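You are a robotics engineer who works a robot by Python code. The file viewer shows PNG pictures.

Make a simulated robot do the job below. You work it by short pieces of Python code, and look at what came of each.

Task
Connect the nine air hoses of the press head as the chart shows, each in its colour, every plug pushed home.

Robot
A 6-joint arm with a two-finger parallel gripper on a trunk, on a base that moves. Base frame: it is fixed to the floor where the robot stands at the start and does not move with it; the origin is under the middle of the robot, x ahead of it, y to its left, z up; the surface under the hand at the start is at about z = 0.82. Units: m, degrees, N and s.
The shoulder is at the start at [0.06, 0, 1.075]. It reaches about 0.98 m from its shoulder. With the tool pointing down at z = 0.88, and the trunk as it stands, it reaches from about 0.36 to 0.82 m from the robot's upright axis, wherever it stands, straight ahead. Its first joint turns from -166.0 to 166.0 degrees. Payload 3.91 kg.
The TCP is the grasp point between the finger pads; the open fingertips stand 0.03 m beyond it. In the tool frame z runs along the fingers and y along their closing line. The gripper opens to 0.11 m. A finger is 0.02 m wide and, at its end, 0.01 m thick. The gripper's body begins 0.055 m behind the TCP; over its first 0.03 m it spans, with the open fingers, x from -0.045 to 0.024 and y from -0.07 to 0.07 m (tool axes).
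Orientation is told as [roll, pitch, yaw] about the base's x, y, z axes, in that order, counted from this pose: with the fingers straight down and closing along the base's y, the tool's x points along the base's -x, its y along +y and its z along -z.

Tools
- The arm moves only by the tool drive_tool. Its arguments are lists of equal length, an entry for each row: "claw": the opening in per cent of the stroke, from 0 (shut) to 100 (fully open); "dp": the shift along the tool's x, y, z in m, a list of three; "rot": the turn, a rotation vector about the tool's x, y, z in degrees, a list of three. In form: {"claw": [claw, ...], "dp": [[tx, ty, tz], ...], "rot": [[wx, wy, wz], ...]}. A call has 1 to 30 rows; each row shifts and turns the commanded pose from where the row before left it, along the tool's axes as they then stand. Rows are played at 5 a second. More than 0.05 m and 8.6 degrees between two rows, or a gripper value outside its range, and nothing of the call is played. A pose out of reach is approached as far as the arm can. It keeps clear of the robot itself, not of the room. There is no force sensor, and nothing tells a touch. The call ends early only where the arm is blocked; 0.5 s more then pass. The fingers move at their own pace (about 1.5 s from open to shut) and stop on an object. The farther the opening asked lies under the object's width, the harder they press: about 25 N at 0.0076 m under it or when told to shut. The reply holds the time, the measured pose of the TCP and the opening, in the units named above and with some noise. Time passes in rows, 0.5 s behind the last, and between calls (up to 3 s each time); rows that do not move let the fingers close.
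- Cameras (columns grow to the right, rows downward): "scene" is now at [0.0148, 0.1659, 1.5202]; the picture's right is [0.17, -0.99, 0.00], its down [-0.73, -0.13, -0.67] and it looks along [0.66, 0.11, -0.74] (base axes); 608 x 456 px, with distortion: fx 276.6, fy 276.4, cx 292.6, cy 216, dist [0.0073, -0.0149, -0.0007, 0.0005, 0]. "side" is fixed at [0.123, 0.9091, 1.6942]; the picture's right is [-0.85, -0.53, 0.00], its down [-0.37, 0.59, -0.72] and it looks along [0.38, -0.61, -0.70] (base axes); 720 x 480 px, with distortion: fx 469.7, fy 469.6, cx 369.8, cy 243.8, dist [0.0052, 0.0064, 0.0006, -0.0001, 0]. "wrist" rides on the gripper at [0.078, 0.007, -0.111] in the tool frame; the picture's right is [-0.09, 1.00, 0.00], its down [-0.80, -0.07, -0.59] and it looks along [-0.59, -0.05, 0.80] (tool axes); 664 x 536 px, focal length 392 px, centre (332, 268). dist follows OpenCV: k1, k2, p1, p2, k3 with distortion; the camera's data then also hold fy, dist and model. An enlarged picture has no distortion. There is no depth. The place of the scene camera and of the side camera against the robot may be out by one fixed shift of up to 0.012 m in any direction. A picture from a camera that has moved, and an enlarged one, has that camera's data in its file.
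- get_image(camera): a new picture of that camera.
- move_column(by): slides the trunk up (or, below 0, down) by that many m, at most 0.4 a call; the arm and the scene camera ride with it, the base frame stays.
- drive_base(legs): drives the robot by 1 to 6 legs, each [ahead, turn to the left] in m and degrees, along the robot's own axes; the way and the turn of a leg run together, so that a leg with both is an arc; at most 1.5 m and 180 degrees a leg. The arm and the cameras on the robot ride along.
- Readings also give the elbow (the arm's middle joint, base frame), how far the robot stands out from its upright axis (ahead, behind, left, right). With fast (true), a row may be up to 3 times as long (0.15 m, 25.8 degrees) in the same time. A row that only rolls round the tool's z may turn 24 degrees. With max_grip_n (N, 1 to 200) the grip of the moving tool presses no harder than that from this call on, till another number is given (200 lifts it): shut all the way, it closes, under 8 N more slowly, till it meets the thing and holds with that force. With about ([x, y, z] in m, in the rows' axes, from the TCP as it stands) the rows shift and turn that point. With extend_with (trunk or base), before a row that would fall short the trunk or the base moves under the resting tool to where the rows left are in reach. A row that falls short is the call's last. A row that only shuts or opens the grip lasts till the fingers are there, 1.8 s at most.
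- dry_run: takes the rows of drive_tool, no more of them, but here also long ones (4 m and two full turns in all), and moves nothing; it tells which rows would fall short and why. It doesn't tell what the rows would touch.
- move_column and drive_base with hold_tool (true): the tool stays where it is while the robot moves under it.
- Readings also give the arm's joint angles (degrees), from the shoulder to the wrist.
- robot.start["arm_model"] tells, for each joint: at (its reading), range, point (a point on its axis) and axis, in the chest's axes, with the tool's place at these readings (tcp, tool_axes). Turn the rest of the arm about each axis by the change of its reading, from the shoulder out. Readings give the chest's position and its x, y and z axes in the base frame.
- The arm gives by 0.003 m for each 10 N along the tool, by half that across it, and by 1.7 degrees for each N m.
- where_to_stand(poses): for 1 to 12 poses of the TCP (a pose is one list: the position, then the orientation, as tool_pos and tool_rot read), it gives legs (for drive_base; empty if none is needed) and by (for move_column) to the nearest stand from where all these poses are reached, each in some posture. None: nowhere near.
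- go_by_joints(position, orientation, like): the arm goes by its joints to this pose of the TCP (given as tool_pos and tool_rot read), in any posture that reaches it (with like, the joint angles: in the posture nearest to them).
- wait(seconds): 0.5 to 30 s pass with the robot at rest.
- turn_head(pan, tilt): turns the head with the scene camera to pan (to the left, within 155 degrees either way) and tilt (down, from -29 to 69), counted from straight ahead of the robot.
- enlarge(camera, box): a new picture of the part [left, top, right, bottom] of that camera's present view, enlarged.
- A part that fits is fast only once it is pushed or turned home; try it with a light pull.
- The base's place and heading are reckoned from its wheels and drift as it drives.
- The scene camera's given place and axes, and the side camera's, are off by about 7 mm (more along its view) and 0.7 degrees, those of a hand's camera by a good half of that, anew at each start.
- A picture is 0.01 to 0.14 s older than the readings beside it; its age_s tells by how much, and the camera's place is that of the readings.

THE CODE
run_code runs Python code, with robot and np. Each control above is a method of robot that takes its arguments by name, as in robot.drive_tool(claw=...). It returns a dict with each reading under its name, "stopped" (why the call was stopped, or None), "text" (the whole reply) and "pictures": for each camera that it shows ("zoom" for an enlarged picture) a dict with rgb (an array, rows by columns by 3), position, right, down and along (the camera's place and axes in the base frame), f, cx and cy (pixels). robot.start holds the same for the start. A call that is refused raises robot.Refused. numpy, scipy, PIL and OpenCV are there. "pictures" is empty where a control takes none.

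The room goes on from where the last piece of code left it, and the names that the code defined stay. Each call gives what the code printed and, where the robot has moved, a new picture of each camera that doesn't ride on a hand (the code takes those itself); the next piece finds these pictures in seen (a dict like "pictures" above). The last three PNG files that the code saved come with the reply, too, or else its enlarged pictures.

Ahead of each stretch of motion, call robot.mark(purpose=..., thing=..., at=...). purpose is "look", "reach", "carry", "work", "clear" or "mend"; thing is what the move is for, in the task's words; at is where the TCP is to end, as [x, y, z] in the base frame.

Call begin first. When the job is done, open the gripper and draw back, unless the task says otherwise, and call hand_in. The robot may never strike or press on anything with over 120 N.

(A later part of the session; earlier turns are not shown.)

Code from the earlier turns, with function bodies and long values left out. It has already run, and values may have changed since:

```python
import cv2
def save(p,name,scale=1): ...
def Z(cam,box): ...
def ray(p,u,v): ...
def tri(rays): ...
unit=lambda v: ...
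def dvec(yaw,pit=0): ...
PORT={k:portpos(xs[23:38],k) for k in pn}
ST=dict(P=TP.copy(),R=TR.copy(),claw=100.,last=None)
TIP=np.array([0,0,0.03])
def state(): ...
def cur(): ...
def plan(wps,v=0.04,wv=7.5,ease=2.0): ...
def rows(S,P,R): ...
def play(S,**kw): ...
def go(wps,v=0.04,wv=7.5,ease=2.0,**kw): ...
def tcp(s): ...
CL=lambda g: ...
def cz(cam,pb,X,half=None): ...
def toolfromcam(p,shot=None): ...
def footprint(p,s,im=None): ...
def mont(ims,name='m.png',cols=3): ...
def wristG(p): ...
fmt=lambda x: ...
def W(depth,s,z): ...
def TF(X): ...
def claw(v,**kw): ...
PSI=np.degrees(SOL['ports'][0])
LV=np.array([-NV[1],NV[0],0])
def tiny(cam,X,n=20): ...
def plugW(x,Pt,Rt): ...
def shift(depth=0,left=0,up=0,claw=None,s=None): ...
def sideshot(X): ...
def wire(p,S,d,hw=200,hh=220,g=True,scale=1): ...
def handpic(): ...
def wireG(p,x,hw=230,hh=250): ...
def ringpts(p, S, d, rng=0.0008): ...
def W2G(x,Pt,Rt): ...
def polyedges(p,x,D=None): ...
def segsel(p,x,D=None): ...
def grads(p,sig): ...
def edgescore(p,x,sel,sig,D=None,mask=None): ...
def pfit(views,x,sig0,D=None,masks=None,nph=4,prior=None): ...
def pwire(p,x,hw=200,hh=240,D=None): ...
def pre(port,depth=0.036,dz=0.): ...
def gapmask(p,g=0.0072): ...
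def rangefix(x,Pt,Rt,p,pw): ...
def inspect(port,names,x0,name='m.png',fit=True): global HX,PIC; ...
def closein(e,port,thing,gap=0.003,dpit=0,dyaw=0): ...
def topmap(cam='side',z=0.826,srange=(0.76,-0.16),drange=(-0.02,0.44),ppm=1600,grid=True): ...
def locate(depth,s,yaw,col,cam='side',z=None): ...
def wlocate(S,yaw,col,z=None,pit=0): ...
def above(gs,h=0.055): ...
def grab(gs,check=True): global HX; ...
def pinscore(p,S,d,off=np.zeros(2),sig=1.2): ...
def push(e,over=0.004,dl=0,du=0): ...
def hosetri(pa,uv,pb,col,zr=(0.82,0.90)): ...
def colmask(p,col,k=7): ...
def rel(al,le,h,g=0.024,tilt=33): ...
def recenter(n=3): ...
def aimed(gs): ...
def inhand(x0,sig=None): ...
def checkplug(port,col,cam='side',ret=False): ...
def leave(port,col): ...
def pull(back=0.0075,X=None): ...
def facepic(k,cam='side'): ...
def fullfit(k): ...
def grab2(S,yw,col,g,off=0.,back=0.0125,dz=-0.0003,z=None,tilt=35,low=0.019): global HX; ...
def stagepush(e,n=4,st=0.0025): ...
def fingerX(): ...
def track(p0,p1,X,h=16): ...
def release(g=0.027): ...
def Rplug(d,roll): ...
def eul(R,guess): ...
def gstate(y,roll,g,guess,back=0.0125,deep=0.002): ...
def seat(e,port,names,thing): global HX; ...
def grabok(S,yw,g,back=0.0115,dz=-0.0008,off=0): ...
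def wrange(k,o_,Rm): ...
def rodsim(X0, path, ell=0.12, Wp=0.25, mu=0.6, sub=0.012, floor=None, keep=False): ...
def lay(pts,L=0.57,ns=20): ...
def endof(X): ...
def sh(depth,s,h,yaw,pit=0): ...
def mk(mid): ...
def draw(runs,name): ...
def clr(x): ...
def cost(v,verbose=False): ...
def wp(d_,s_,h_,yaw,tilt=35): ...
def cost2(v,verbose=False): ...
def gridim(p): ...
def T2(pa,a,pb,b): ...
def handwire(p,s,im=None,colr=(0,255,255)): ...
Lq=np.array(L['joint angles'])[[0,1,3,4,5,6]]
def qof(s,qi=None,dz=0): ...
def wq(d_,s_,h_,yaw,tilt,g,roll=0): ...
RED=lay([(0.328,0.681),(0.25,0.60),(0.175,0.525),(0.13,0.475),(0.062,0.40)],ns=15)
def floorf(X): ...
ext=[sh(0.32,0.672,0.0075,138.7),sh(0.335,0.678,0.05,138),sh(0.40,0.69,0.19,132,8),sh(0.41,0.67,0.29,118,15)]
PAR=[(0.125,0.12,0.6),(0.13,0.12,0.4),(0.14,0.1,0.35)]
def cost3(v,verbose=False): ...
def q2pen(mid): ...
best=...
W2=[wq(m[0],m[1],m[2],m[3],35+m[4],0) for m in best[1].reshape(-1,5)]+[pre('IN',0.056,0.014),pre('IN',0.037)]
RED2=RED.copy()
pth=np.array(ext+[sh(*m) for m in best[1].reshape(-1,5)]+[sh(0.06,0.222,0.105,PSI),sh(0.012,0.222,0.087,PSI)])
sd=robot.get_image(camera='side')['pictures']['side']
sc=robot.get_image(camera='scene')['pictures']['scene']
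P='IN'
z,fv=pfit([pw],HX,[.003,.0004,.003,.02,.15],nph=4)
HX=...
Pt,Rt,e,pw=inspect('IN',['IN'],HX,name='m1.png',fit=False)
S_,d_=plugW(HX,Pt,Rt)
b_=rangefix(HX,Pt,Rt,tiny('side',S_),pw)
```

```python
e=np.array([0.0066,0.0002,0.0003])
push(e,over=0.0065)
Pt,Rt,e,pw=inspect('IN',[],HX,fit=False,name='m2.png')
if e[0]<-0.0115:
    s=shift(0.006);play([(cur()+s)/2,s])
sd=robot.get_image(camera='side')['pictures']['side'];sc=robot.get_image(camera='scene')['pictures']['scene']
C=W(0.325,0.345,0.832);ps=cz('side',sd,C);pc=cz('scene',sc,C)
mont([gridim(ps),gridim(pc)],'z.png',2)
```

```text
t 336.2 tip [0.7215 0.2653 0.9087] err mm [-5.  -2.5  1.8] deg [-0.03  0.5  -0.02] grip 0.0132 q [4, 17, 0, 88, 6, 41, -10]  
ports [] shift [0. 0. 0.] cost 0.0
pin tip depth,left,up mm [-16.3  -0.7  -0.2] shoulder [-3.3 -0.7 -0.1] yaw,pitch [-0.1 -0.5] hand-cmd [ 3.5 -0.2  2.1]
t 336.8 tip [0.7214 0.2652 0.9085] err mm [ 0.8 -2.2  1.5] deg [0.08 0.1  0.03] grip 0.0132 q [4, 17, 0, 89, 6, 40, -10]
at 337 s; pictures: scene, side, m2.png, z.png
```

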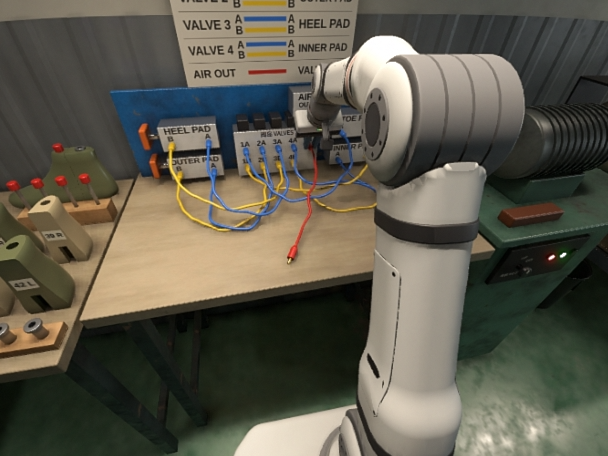

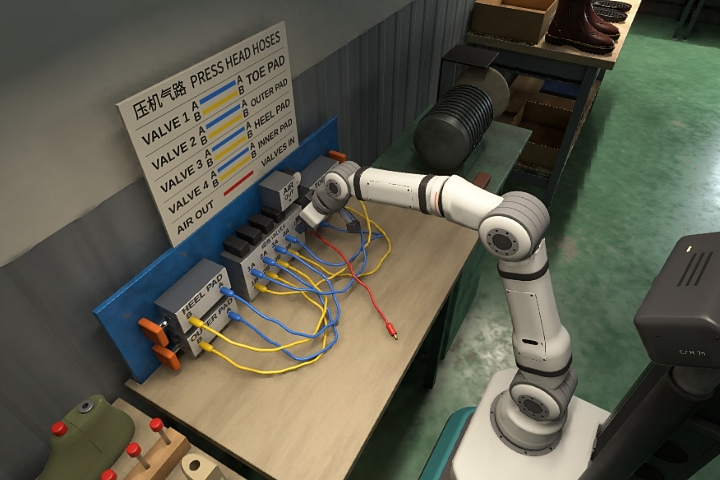

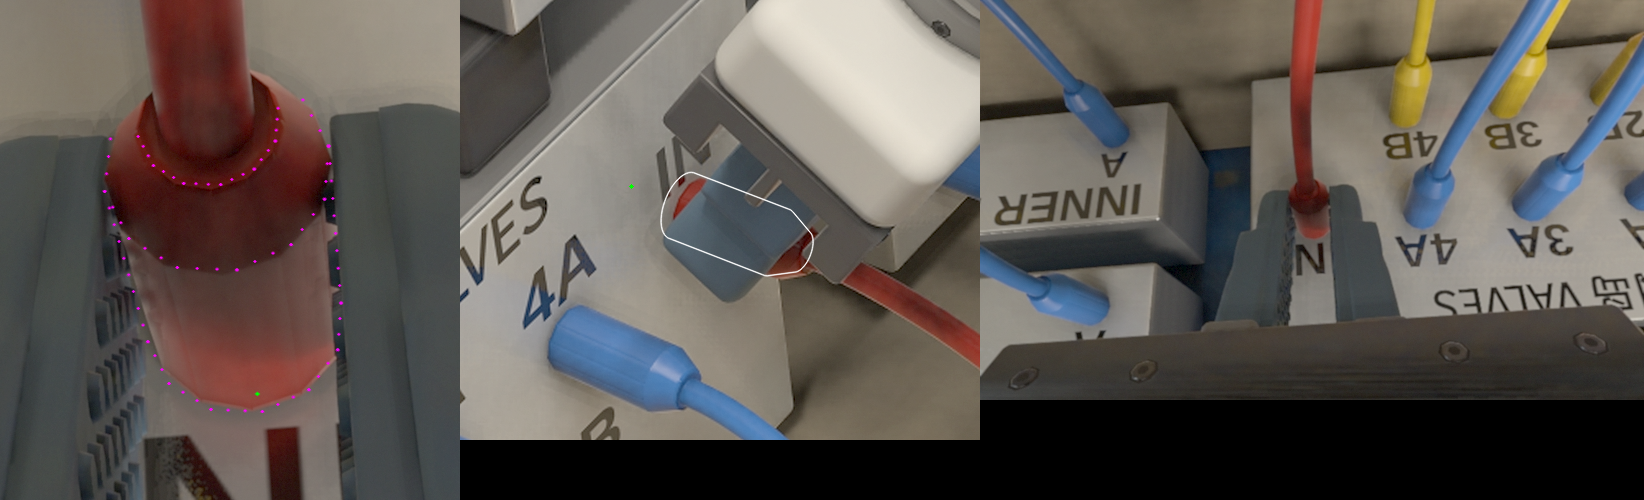

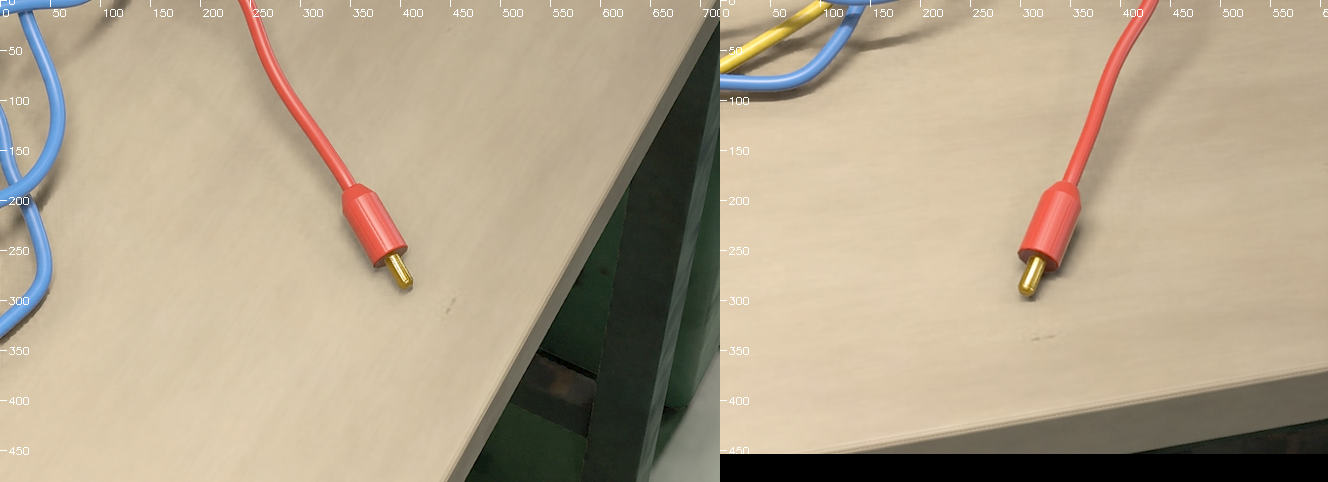

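```python
tp_,_=tri([ray(ps,405,284),ray(pc,307,291)]);rr,_=tri([ray(ps,350,187),ray(pc,348,184)]);d=unit(tp_-rr);print(TF(tp_),TF(rr),np.linalg.norm(tp_-rr))
x0=np.r_[rr+0.03*d,np.arctan2(d[1],d[0]),np.arcsin(d[2])]
y,fv=pfit([ps,pc],x0,[.004,.004,.004,.1,.1],nph=2);print(TF(y[:3]),np.degrees(y[3:5]),fv)
yw=np.degrees(y[3]);pit=np.degrees(y[4])
def g3(y,g,back=0.012,dz=-0.0005):
    d=dvec(y[3],y[4]);return np.r_[y[:3]-back*d+[0,0,dz],np.degrees(y[3]),35+np.degrees(y[4]),0,CL(g)]
gs=g3(y,0.036)
Wr=[shift(0.012,0,0.025,claw=CL(0.027)),shift(0.05,0.0,0.07,claw=CL(0.027)),wq(0.17,0.27,0.18,55,28,0.03),wq(0.29,0.33,0.12,118,25,0.036),above(gs,0.04)]
Wc=[gs,above(gs,0.04),wq(0.29,0.375,0.095,124,32,0),wq(0.21,0.385,0.165,80,35,0),wq(0.125,0.315,0.195,34,35,0),np.array(pre('AO',0.068,0.004))+[*(0.014*LV),5,0,0,0],pre('AO',0.038)]
Sx=plan(Wr+Wc,0.08,16,1);print(len(Sx));a_,_,_=rows(Sx,ST['P'],ST['R']);r=robot.dry_run(**a_);print(r['text'][:600])
q=Lq.copy()
for s in Sx[::2]:
    q,err=qof(s,q);print(q,end=' ')
mont([pwire(ps,y),pwire(pc,y),handwire(cz('side',sd,gs[:3]+[0.04,-0.02,0.05],(90,60)),gs)],'m.png')
```

```text
[0.3453 0.3484 0.8236] [0.3111 0.3271 0.8355] 0.04198921722701052
[0.3364 0.3431 0.8281] [150.9863 -12.3568] -6.680023678063431
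23
every row is in reach
[  5.  14.  88.   6.  44. -10.] [  9.   3.  92.  18.  58. -35.] [ 11.   4.  89.  26.  75. -66.] [  9.   2.  93.  27.  86. -93.] [   4.    1.  100.   22.   91. -118.] [  -2.    2.  105.   14.   91. -143.] [  -3.    3.  106.   15.   91. -144.] [   0.    4.  101.   29.   90. -120.] [  2.   2.  97.  35.  81. -92.] [  2.   1.  94.  31.  67. -64.] [  3.   3.  90.  18.  56. -32.] [ 3. 12. 81.  4. 52. -7.]
at 337 s; pictures: scene, side, m.png
```

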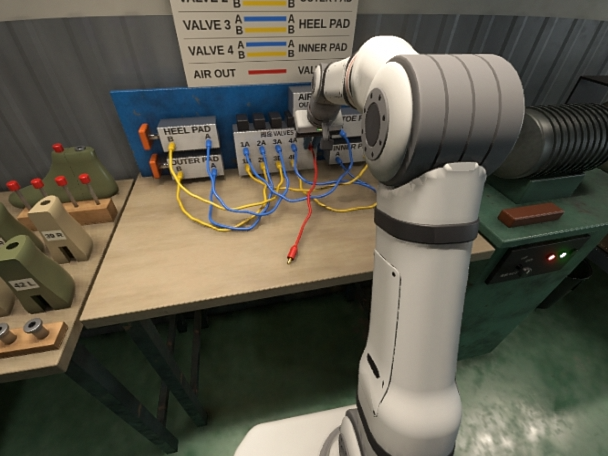

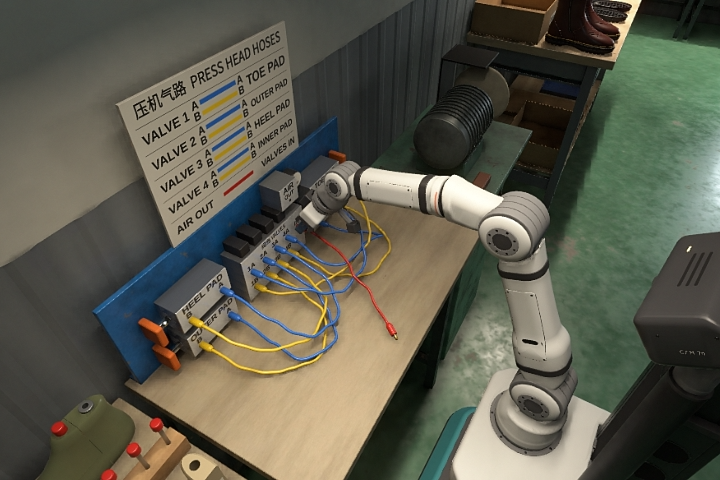

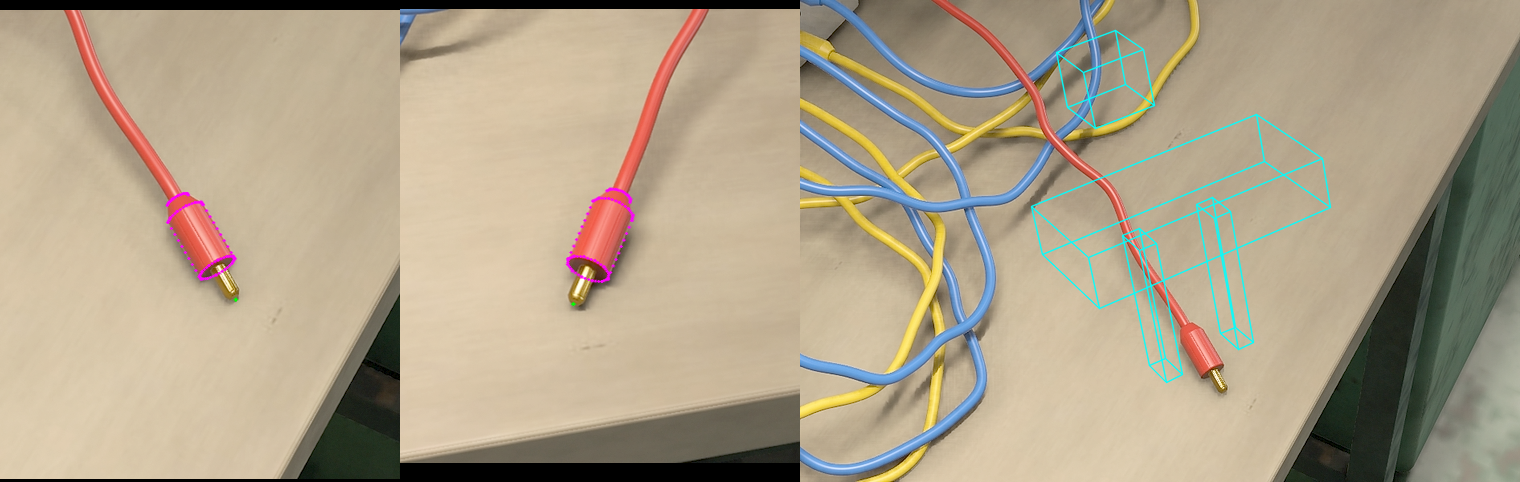

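```python
leave('valves in','red')
robot.mark(purpose='reach',thing='red hose, plug for air out',at=tcp(gs))
Wr=[shift(0.012,0,0.025,claw=CL(0.027)),shift(0.05,0.0,0.07,claw=CL(0.027)),wq(0.17,0.27,0.18,55,28,0.03),wq(0.29,0.33,0.11,120,25,0.036),above(gs,0.028)]
go(Wr,v=0.042,wv=8,ease=2.5)
sd=robot.get_image(camera='side')['pictures']['side'];sc=robot.get_image(camera='scene')['pictures']['scene']
pb=robot.get_image(camera='wrist')['pictures']['wrist'];p=cz('wrist',pb,y[:3]-0.012*dvec(y[3],y[4]),(80,65))
y1,fv=pfit([p],y,[.004,.004,.0006,.1,.03],nph=2);print(TF(y1[:3]),np.degrees(y1[3:5]),fv)
y2,fv=pfit([p],y1,[.01,.01,.01,.1,.3],nph=2);print(TF(y2[:3]),np.degrees(y2[3:5]),fv)
Pt,Rt=toolfromcam(pb);hc=Pt+Rt@TIP-state();print('hand-cmd',np.round(hc*1000,1))
mont([footprint(cz('wrist',pb,y[:3]-0.012*dvec(y[3],y[4]),(130,105)),g3(y1,0.036)),pwire(p,y1),checkplug('IN','R')],'m.png')
```

```text
t 338.0 tip [0.7227 0.2657 0.9073] err mm [ 2.  -1.7  0.2] deg [ 0.09 -0.09  0.03] grip 0.0278 q [5, 17, 0, 89, 6, 40, -10]  
t 343.3 tip [0.4015 0.3616 0.8578] err mm [ 1.6 -1.2 -0.3] deg [-0.07 -0.13 -0.09] grip 0.0354 q [-3, 3, 0, 111, 12, 86, -150]  
[0.337  0.3425 0.8266] [150.9579 -13.2029] -2.3242330138550575
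[0.3377 0.3429 0.8259] [150.9796 -13.0217] -2.406364443128783
hand-cmd [ 1.7 -1.7 -1. ]
IN gap at shoulder -0.2 mm (score 2.82)
at 343 s; pictures: scene, side, m.png
```

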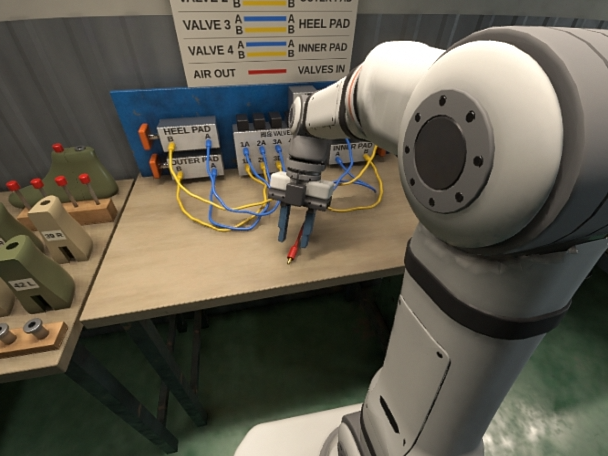

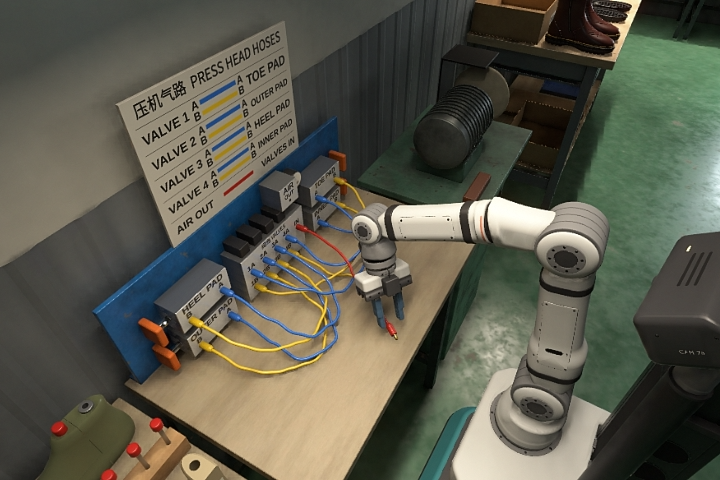

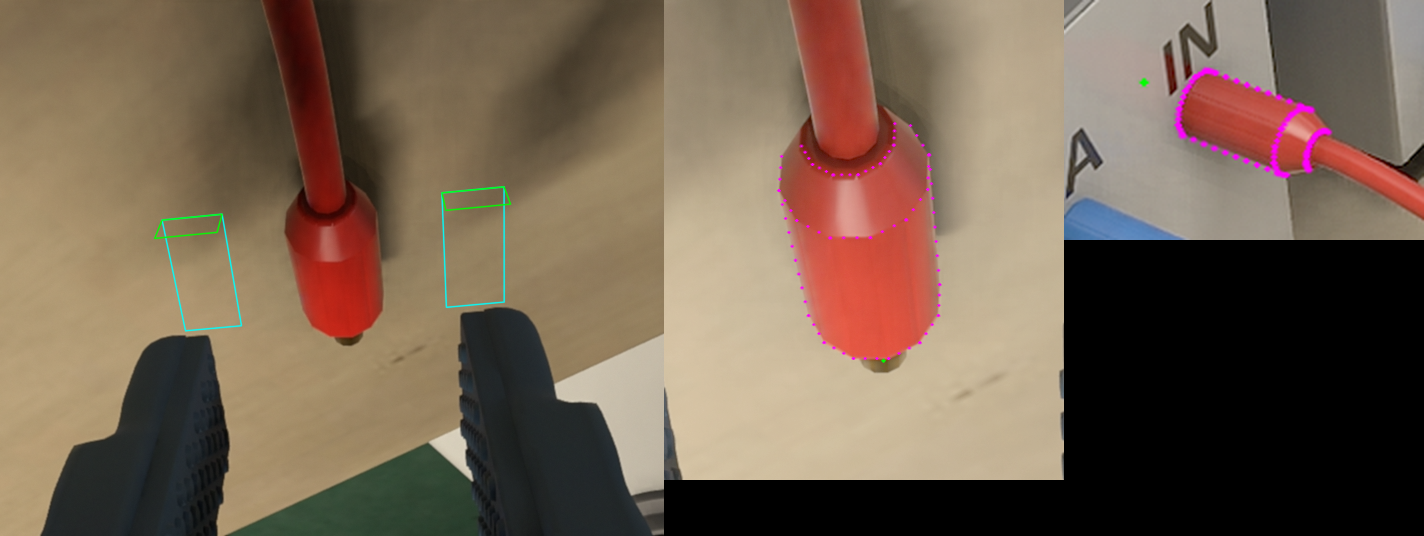

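```python
gs=g3(y1,0.036,back=0.012,dz=-0.0004);gs[:2]-=hc[:2]
go([above(gs,0.014),gs],v=0.012,ease=1);claw(0)
HX,pw=inhand(np.array([0.012,0,0.0005,0,0]));z,fv=pfit([pw],HX,[.003,.0004,.003,.02,.15],nph=4);print(fmt(z),fv)
save(np.array(pwire(pw,z,230,250)),'m0.png')
```

```text
t 344.4 tip [0.4015 0.3625 0.828 ] err mm [ 4.1 -1.2 -0.9] deg [-0.29  0.05 -0.05] grip 0.0354 q [-4, 4, 0, 114, 12, 80, -150]  
t 345.4 tip [0.4015 0.3625 0.8279] err mm [ 4.1 -1.2 -1. ] deg [-0.29  0.05 -0.05] grip 0.0139 q [-4, 4, 0, 114, 12, 80, -150]  
in hand [12.8  0.2  1.4  0.4  0.6] -1.23
[13.7  0.1  1.1  0.1  0.8] -2.4404704976728464
at 345 s; pictures: scene, side, m0.png
```

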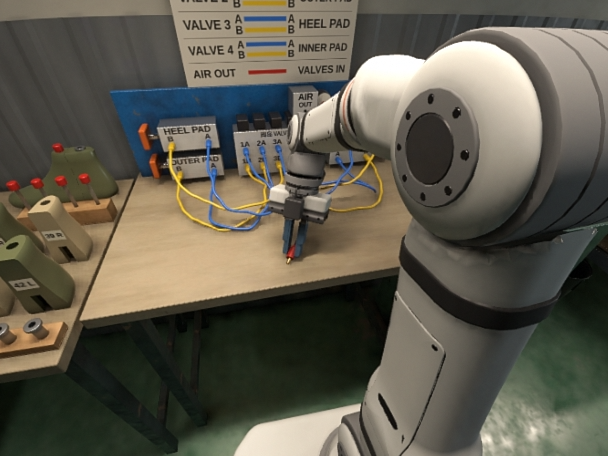

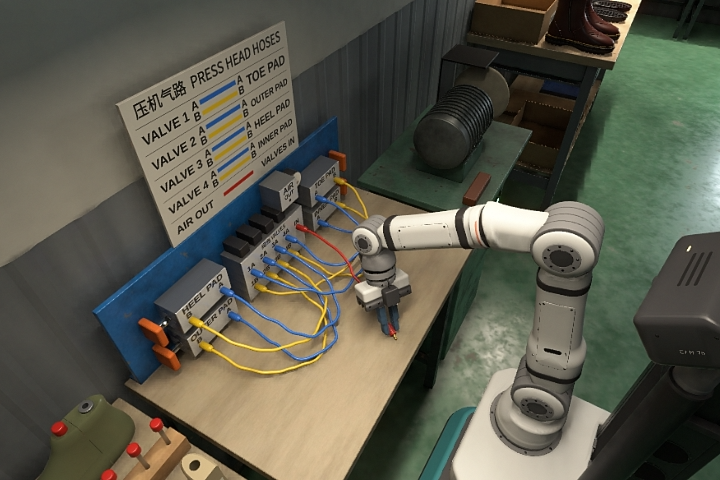

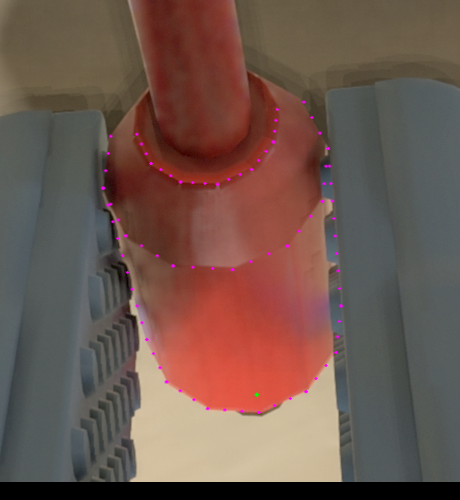

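```python
HX=(z+HX)/2;P='AO'
robot.mark(purpose='carry',thing='red hose, plug for air out',at=tcp(np.array(pre(P,0.038))))
s1=shift(-0.006,0.002,0.04);s1[3]-=5;s1[4]+=3
Wc=[s1,wq(0.285,0.37,0.098,122,32,0),wq(0.205,0.38,0.165,80,35,0),wq(0.125,0.312,0.192,34,35,0),np.array(pre('AO',0.068,0.002))+[*(0.012*LV),5,0,0,0],pre('AO',0.039,-0.0015)]
go(Wc,v=0.034,wv=7.5,ease=2.5)
pw=handpic();z,fv=pfit([pw],HX,[.003,.0004,.003,.02,.15],nph=4);print(fmt(z),fv)
if fv<-1.6: HX=(z+HX)/2
Pt,Rt,e,pw=inspect(P,['AO'],HX,fit=False)
S_,d_=plugW(HX,Pt,Rt);b_=rangefix(HX,Pt,Rt,tiny('side',S_),pw)
print(np.round((TF(plugW(b_[3],Pt,Rt)[0]+0.013*d_)-TF(PORT['AO']))*1000,1))
```

```text
t 350.7 tip [0.6949 0.2787 0.9996] err mm [ 1.7 -0.2 -1.1] deg [-0.24 -0.12 -0.1 ] grip 0.0137 q [3, 12, 0, 81, 4, 52, -7]  
[12.8  0.2  1.1  0.7  0.1] -2.236508811760612
ports ['AO'] shift [-0.   -0.29 -0.02] cost 0.1
pin tip depth,left,up mm [11.1 -0.8 -0.4] shoulder [24.1 -0.9 -0.6] yaw,pitch [0.3 0.5] hand-cmd [-1.8 -1.  -0.3]
side view: score 0.48 range -1.7 mm, across -0.25 mm [11.5  0.2  1.9  0.5  0.4]
[12.6 -0.7  0.3]
at 351 s; pictures: scene, side, m.png
```

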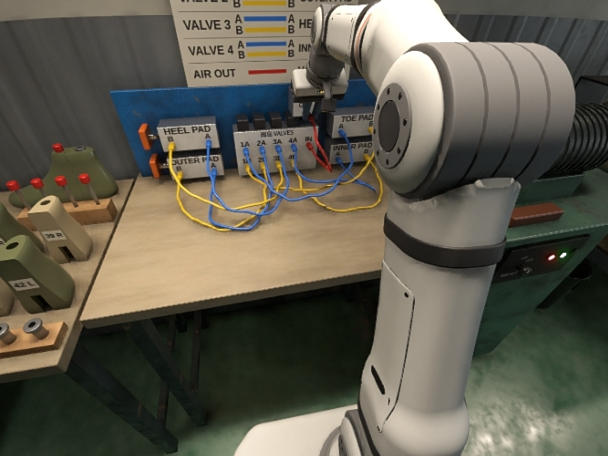

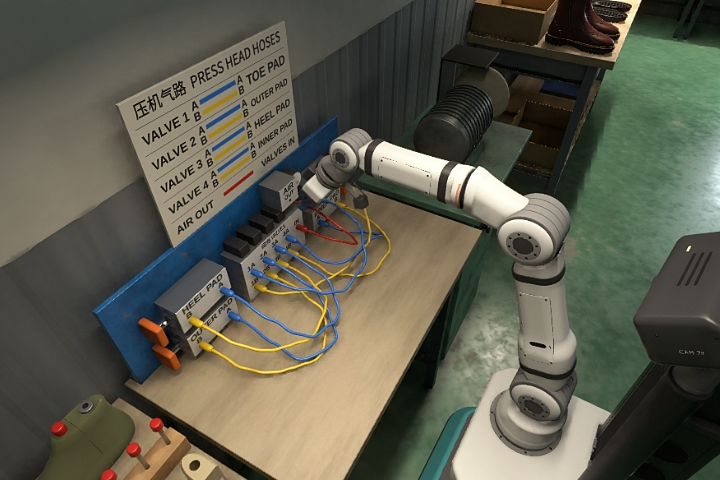

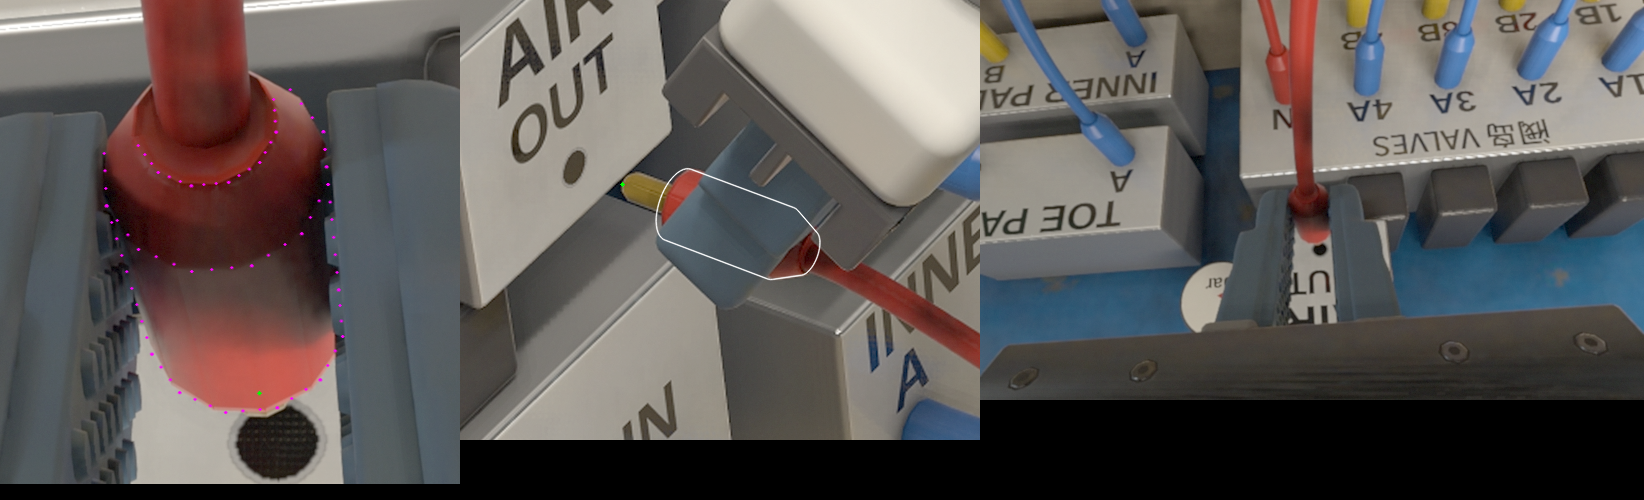

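```python
HX=(HX+b_[3])/2
Pt,Rt,e,pw=inspect('AO',['AO'],HX,fit=False)
closein(e,'AO','red plug into air out',gap=0.004)
Pt,Rt,e,pw=inspect('AO',['AO'],HX,name='m1.png',fit=False)
S_,d_=plugW(HX,Pt,Rt);b_=rangefix(HX,Pt,Rt,tiny('side',S_),pw)
e2=TF(plugW(b_[3],Pt,Rt)[0]+0.013*d_)-TF(PORT['AO']);print(np.round(e2*1000,1))
if b_[0]>0.3 and abs(e2[0]-e[0])<0.004: e=(e+2*e2)/3
assert max(abs(e[1]),abs(e[2]))<0.0017 and 0.001<e[0]<0.008
push(e,over=0.007)
Pt,Rt,e,pw=inspect('AO',[],HX,fit=False,name='m2.png')
if e[0]<-0.0115:
    s=shift(0.0065);play([(cur()+s)/2,s])
```

```text
ports ['AO'] shift [-0.   -0.29 -0.02] cost 0.1
pin tip depth,left,up mm [11.9 -0.7 -0.1] shoulder [24.9 -0.8 -0.2] yaw,pitch [0.3 0.5] hand-cmd [-1.8 -1.  -0.3]
t 351.8 tip [0.7019 0.2781 1.    ] err mm [ 0.8 -2.  -0.8] deg [-0.24 -0.12 -0.1 ] grip 0.0137 q [3, 13, 0, 80, 4, 52, -7]  
ports ['AO'] shift [-0.14  0.68 -0.36] cost 0.8
pin tip depth,left,up mm [ 4.4 -0.3  0.8] shoulder [17.4 -0.4  0.7] yaw,pitch [0.4 0.6] hand-cmd [-1.5 -1.3  0.5]
side view: score 0.79 range -0.2 mm, across +0.00 mm [12.1  0.2  1.6  0.5  0.4]
[ 4.5 -0.3  0.9]
t 353.4 tip [0.7209 0.2807 1.0011] err mm [-4.2 -1.2  1.4] deg [-0.21  0.79 -0.14] grip 0.0135 q [3, 17, 0, 75, 3, 55, -6]  
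ports [] shift [0. 0. 0.] cost 0.0
pin tip depth,left,up mm [-15.5  -0.2  -1. ] shoulder [-2.5 -0.2 -0.9] yaw,pitch [ 0.2 -0.3] hand-cmd [ 3.1 -1.4 -0. ]
t 354.0 tip [0.721  0.2808 1.0009] err mm [ 2.1 -0.6  1.1] deg [-0.18  0.29 -0.24] grip 0.0135 q [3, 16, 0, 75, 3, 54, -6]
at 354 s; pictures: scene, side, m.png, m1.png, m2.png
```

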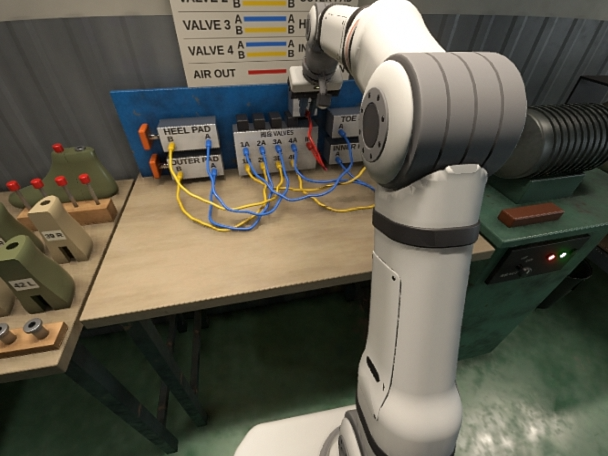

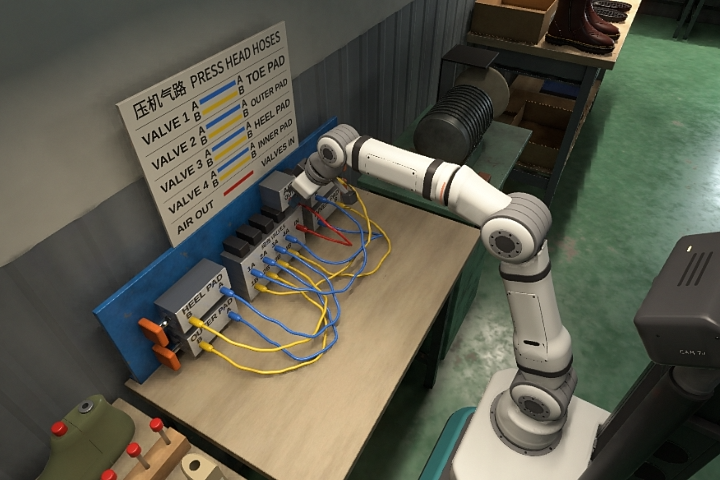

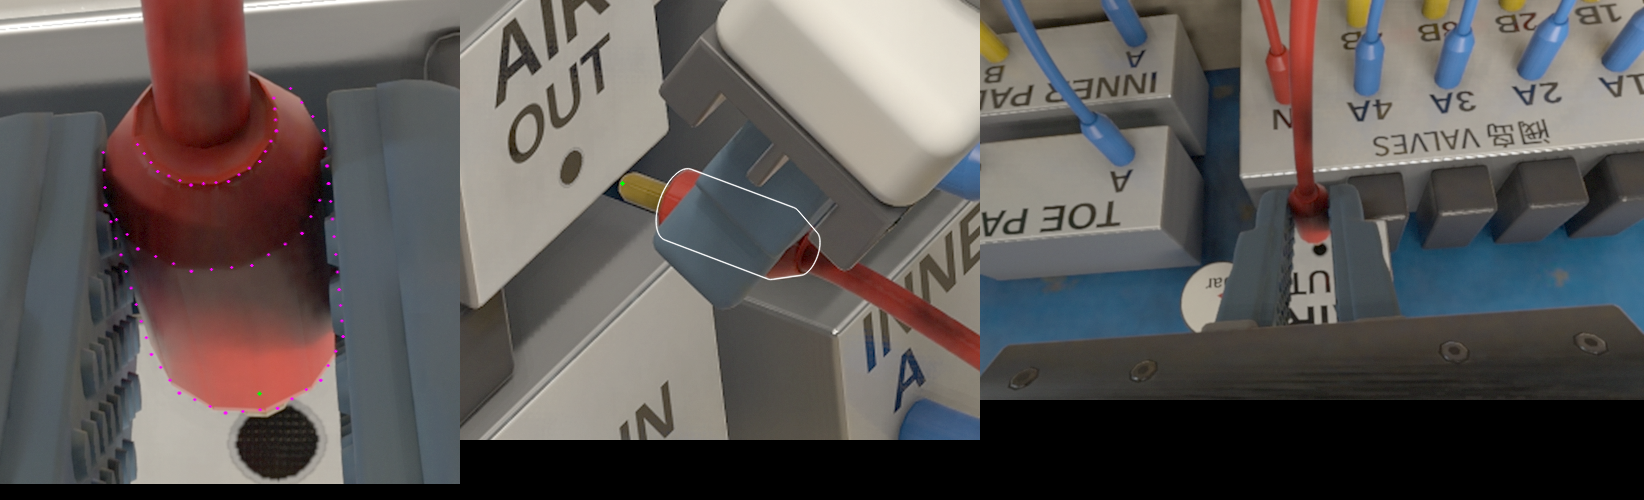

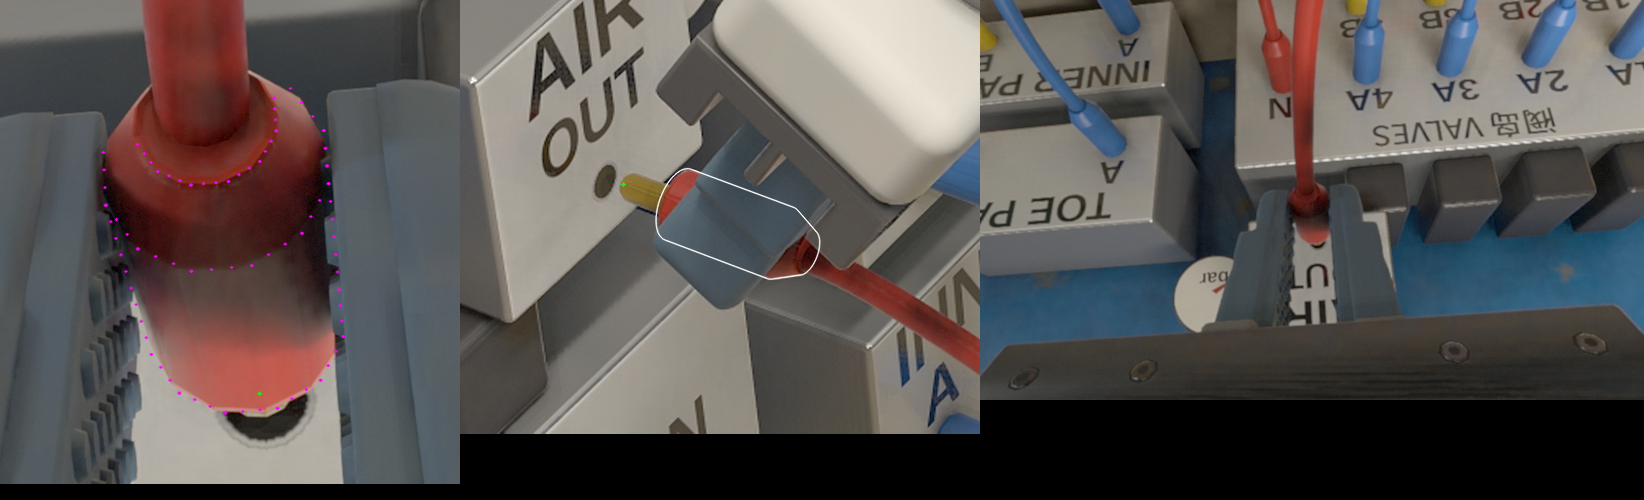

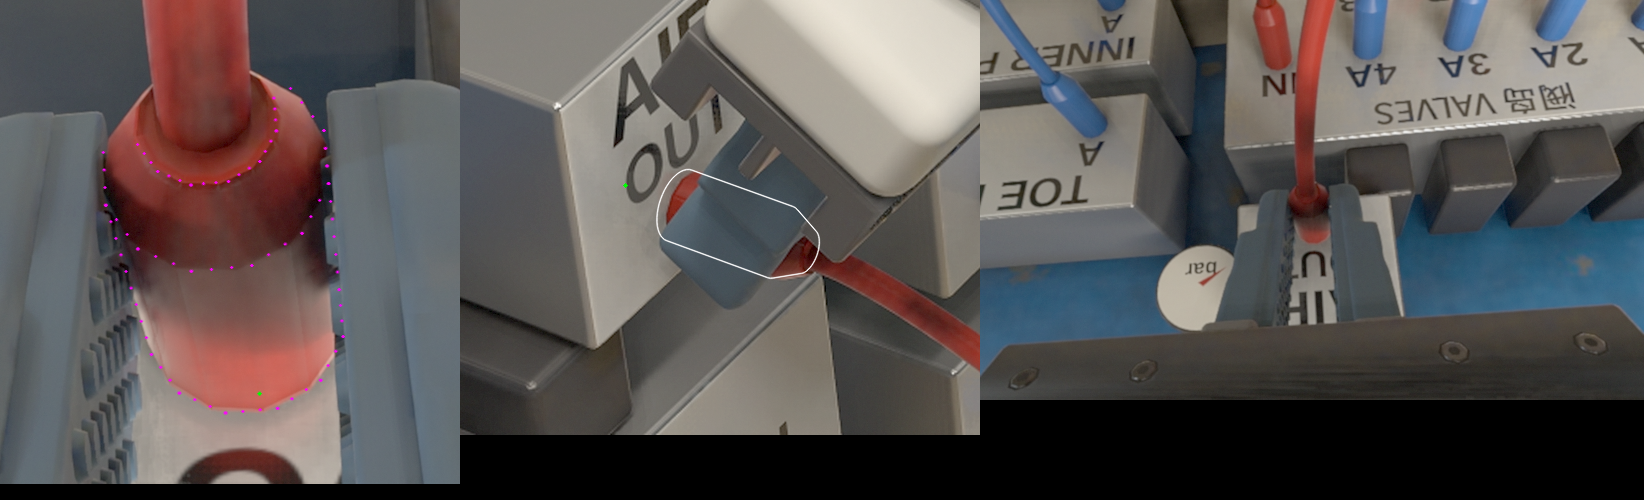

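```python
end=wq(0.20,0.19,0.29,3.6,30,0.08)
robot.mark(purpose='clear',thing='red plug in air out',at=tcp(end));release()
go([shift(0.012,0,0.025),shift(0.06,-0.005,0.07,claw=CL(0.045)),end],v=0.04,ease=2.5)
KEYS=['HB','HA','OB','OA','1A','2A','3A','4A','1B','2B','3B','4B','IN','AO','TA','TB','IA','IB']
ims=[]
for k in KEYS:
    im=np.array(checkplug(k,'R' if k in('IN','AO') else 'B' if k[1]=='A' else 'Y'));cv2.putText(im,k,(4,230),0,0.7,(255,255,255),2);ims.append(im)
mont(ims,'m.png',5)
save(Z('side',[140,140,420,400]),'z.png',1.8)
```

```text
t 355.0 tip [0.7212 0.2808 1.0013] err mm [ 2.3 -0.6  1.4] deg [-0.18  0.19 -0.24] grip 0.0267 q [3, 16, 0, 75, 3, 54, -6]  
t 357.5 tip [0.5383 0.2236 1.1116] err mm [ 3.  -0.7  0.6] deg [ 0.08  0.11 -0.05] grip 0.0832 q [13, -4, 0, 81, 8, 75, -15]  
HB gap at shoulder 0.0 mm (score 2.75)
HA gap at shoulder -0.2 mm (score 2.89)
OB gap at shoulder -0.2 mm (score 2.64)
OA gap at shoulder -0.4 mm (score 2.58)
1A gap at shoulder -0.2 mm (score 2.64)
2A gap at shoulder -0.2 mm (score 2.64)
3A gap at shoulder -0.2 mm (score 2.64)
4A gap at shoulder -0.2 mm (score 2.47)
1B gap at shoulder 0.0 mm (score 2.54)
2B gap at shoulder -0.4 mm (score 2.51)
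3B gap at shoulder 0.0 mm (score 2.36)
4B gap at shoulder -0.4 mm (score 2.45)
IN gap at shoulder 0.0 mm (score 2.83)
AO gap at shoulder -0.2 mm (score 3.03)
TA gap at shoulder -0.4 mm (score 2.70)
TB gap at shoulder -0.6 mm (score 2.64)
IA gap at shoulder 0.4 mm (score 2.24)
IB gap at shoulder -0.2 mm (score 2.35)
at 358 s; pictures: scene, side, m.png, z.png
```

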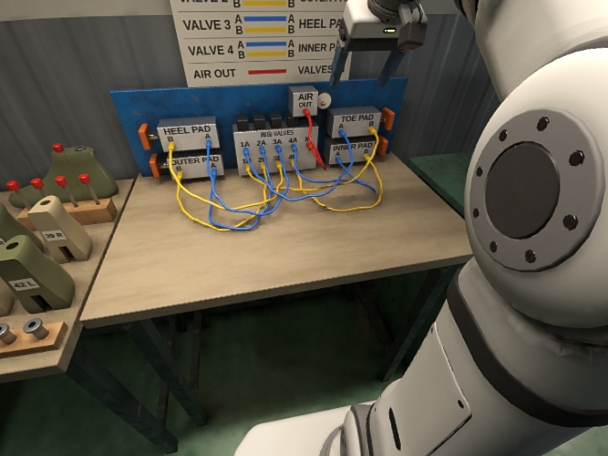

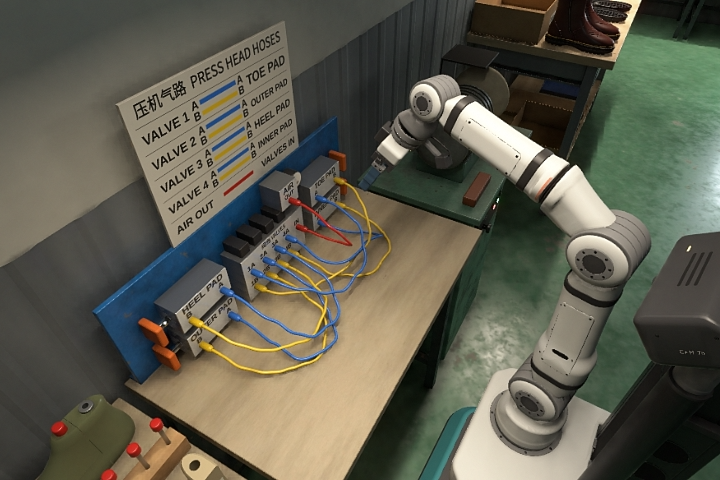

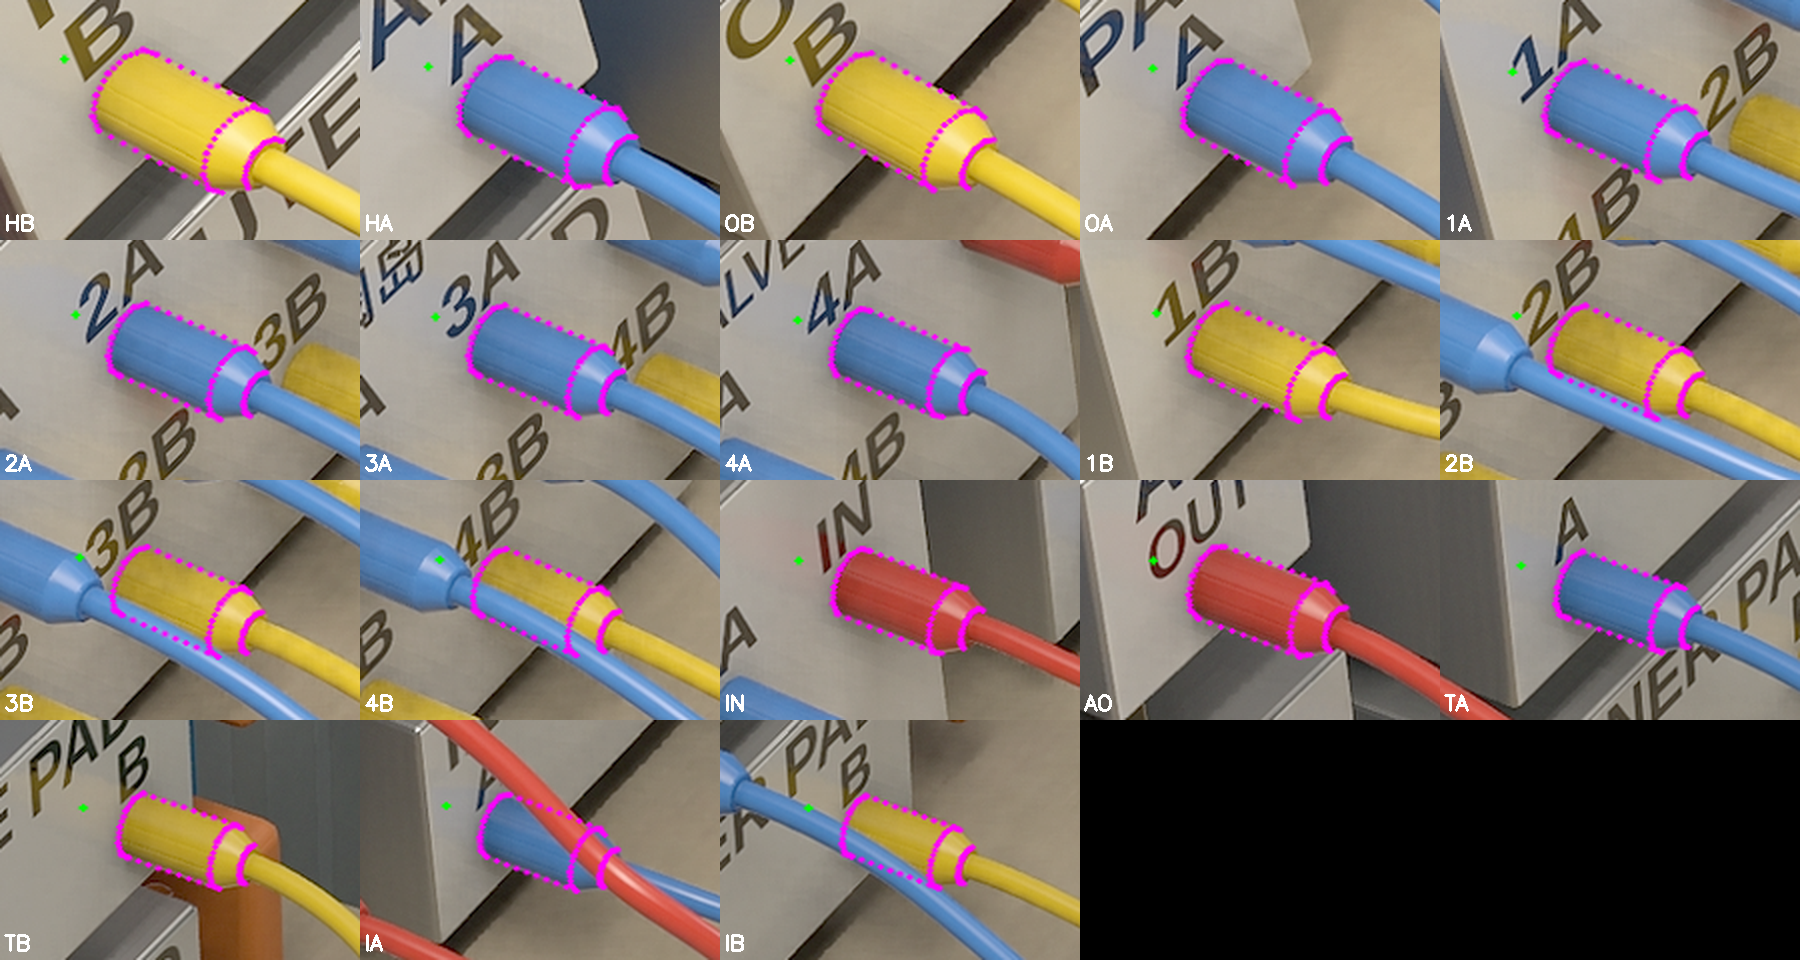

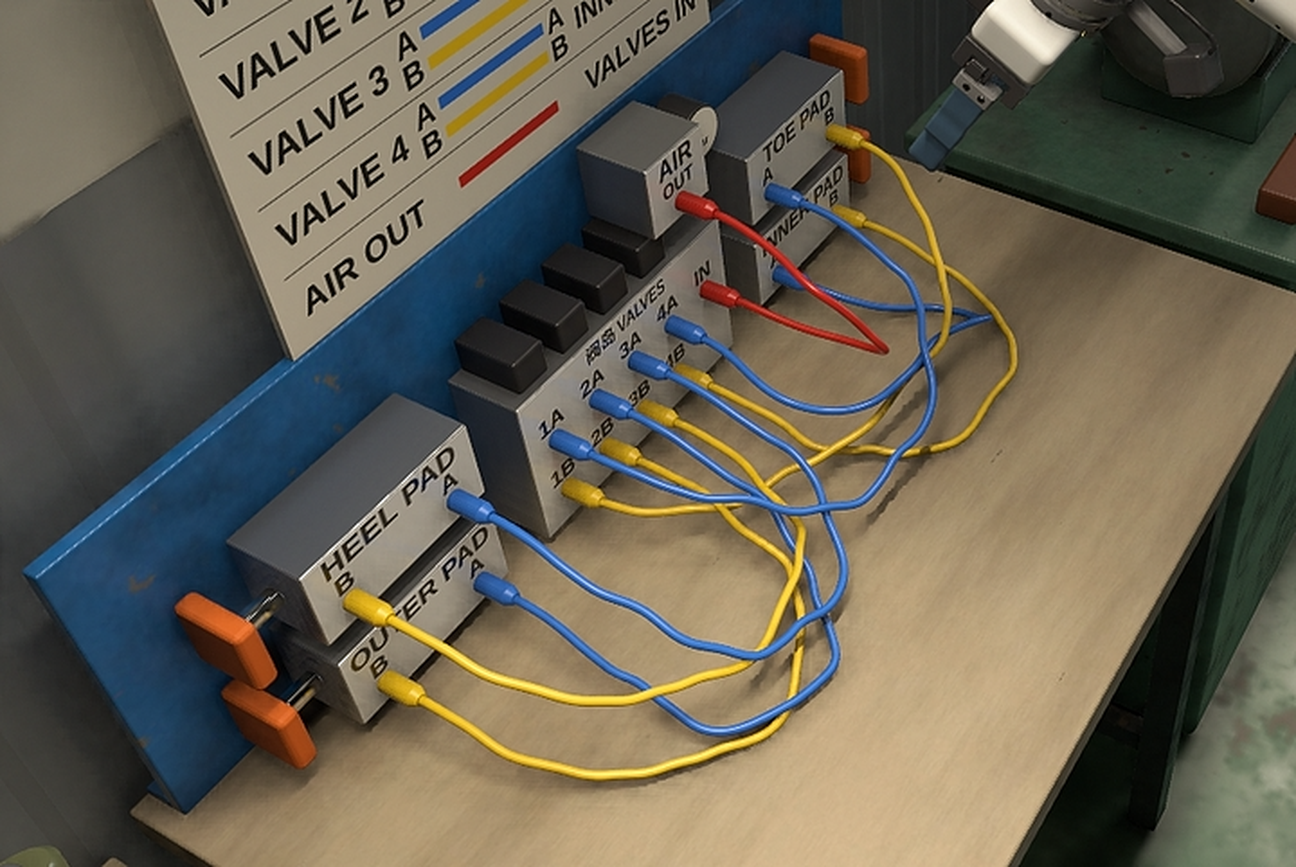

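```python
ims=[]
for k in('IA','IB','TA','TB','4B','4A','IN','AO'):
    try: ims.append(wrange(k,None,None))
    except Exception as ex: print(k,'not in the hand camera')
if ims: mont(ims,'w.png',4)
for k in('IA','IB','TA','TB'): checkplug(k,'B',cam='scene')
mont([Z('side',[110,15,310,255])['rgb'],Z('scene',[130,80,400,245])['rgb']],'m.png',2)
mont([facepic(k) for k in('IA','IB','TA','TB')]+[facepic(k,'scene') for k in('IA','IB','TA','TB')],'z.png',4)
```

```text
IA [0.3 0.9 0.5] [0.9 0.2] -2.18
IB [-1.1  0.9 -0.6] [ 0.3 -0.7] -2.43
TA [-0.6  1.  -0.2] [-0.5 -0.8] -2.01
TB [-0.8  1.1 -0.5] [-1.2 -0.5] -2.49
4B [-0.   0.7  0.1] [ 0.3 -0.6] -2.25
4A [-0.2  1.2 -0.6] [-0.7 -0. ] -1.68
IN [-0.6  0.7 -0.3] [ 1.1 -0.8] -2.48
AO [ 0.   0.8 -0.2] [ 0.2 -0.4] -2.52
IA gap at shoulder 1.0 mm (score 2.49)
IB gap at shoulder -0.2 mm (score 2.20)
TA gap at shoulder -0.6 mm (score 2.30)
TB gap at shoulder 0.0 mm (score 2.25)
at 358 s; pictures: w.png, m.png, z.png
```

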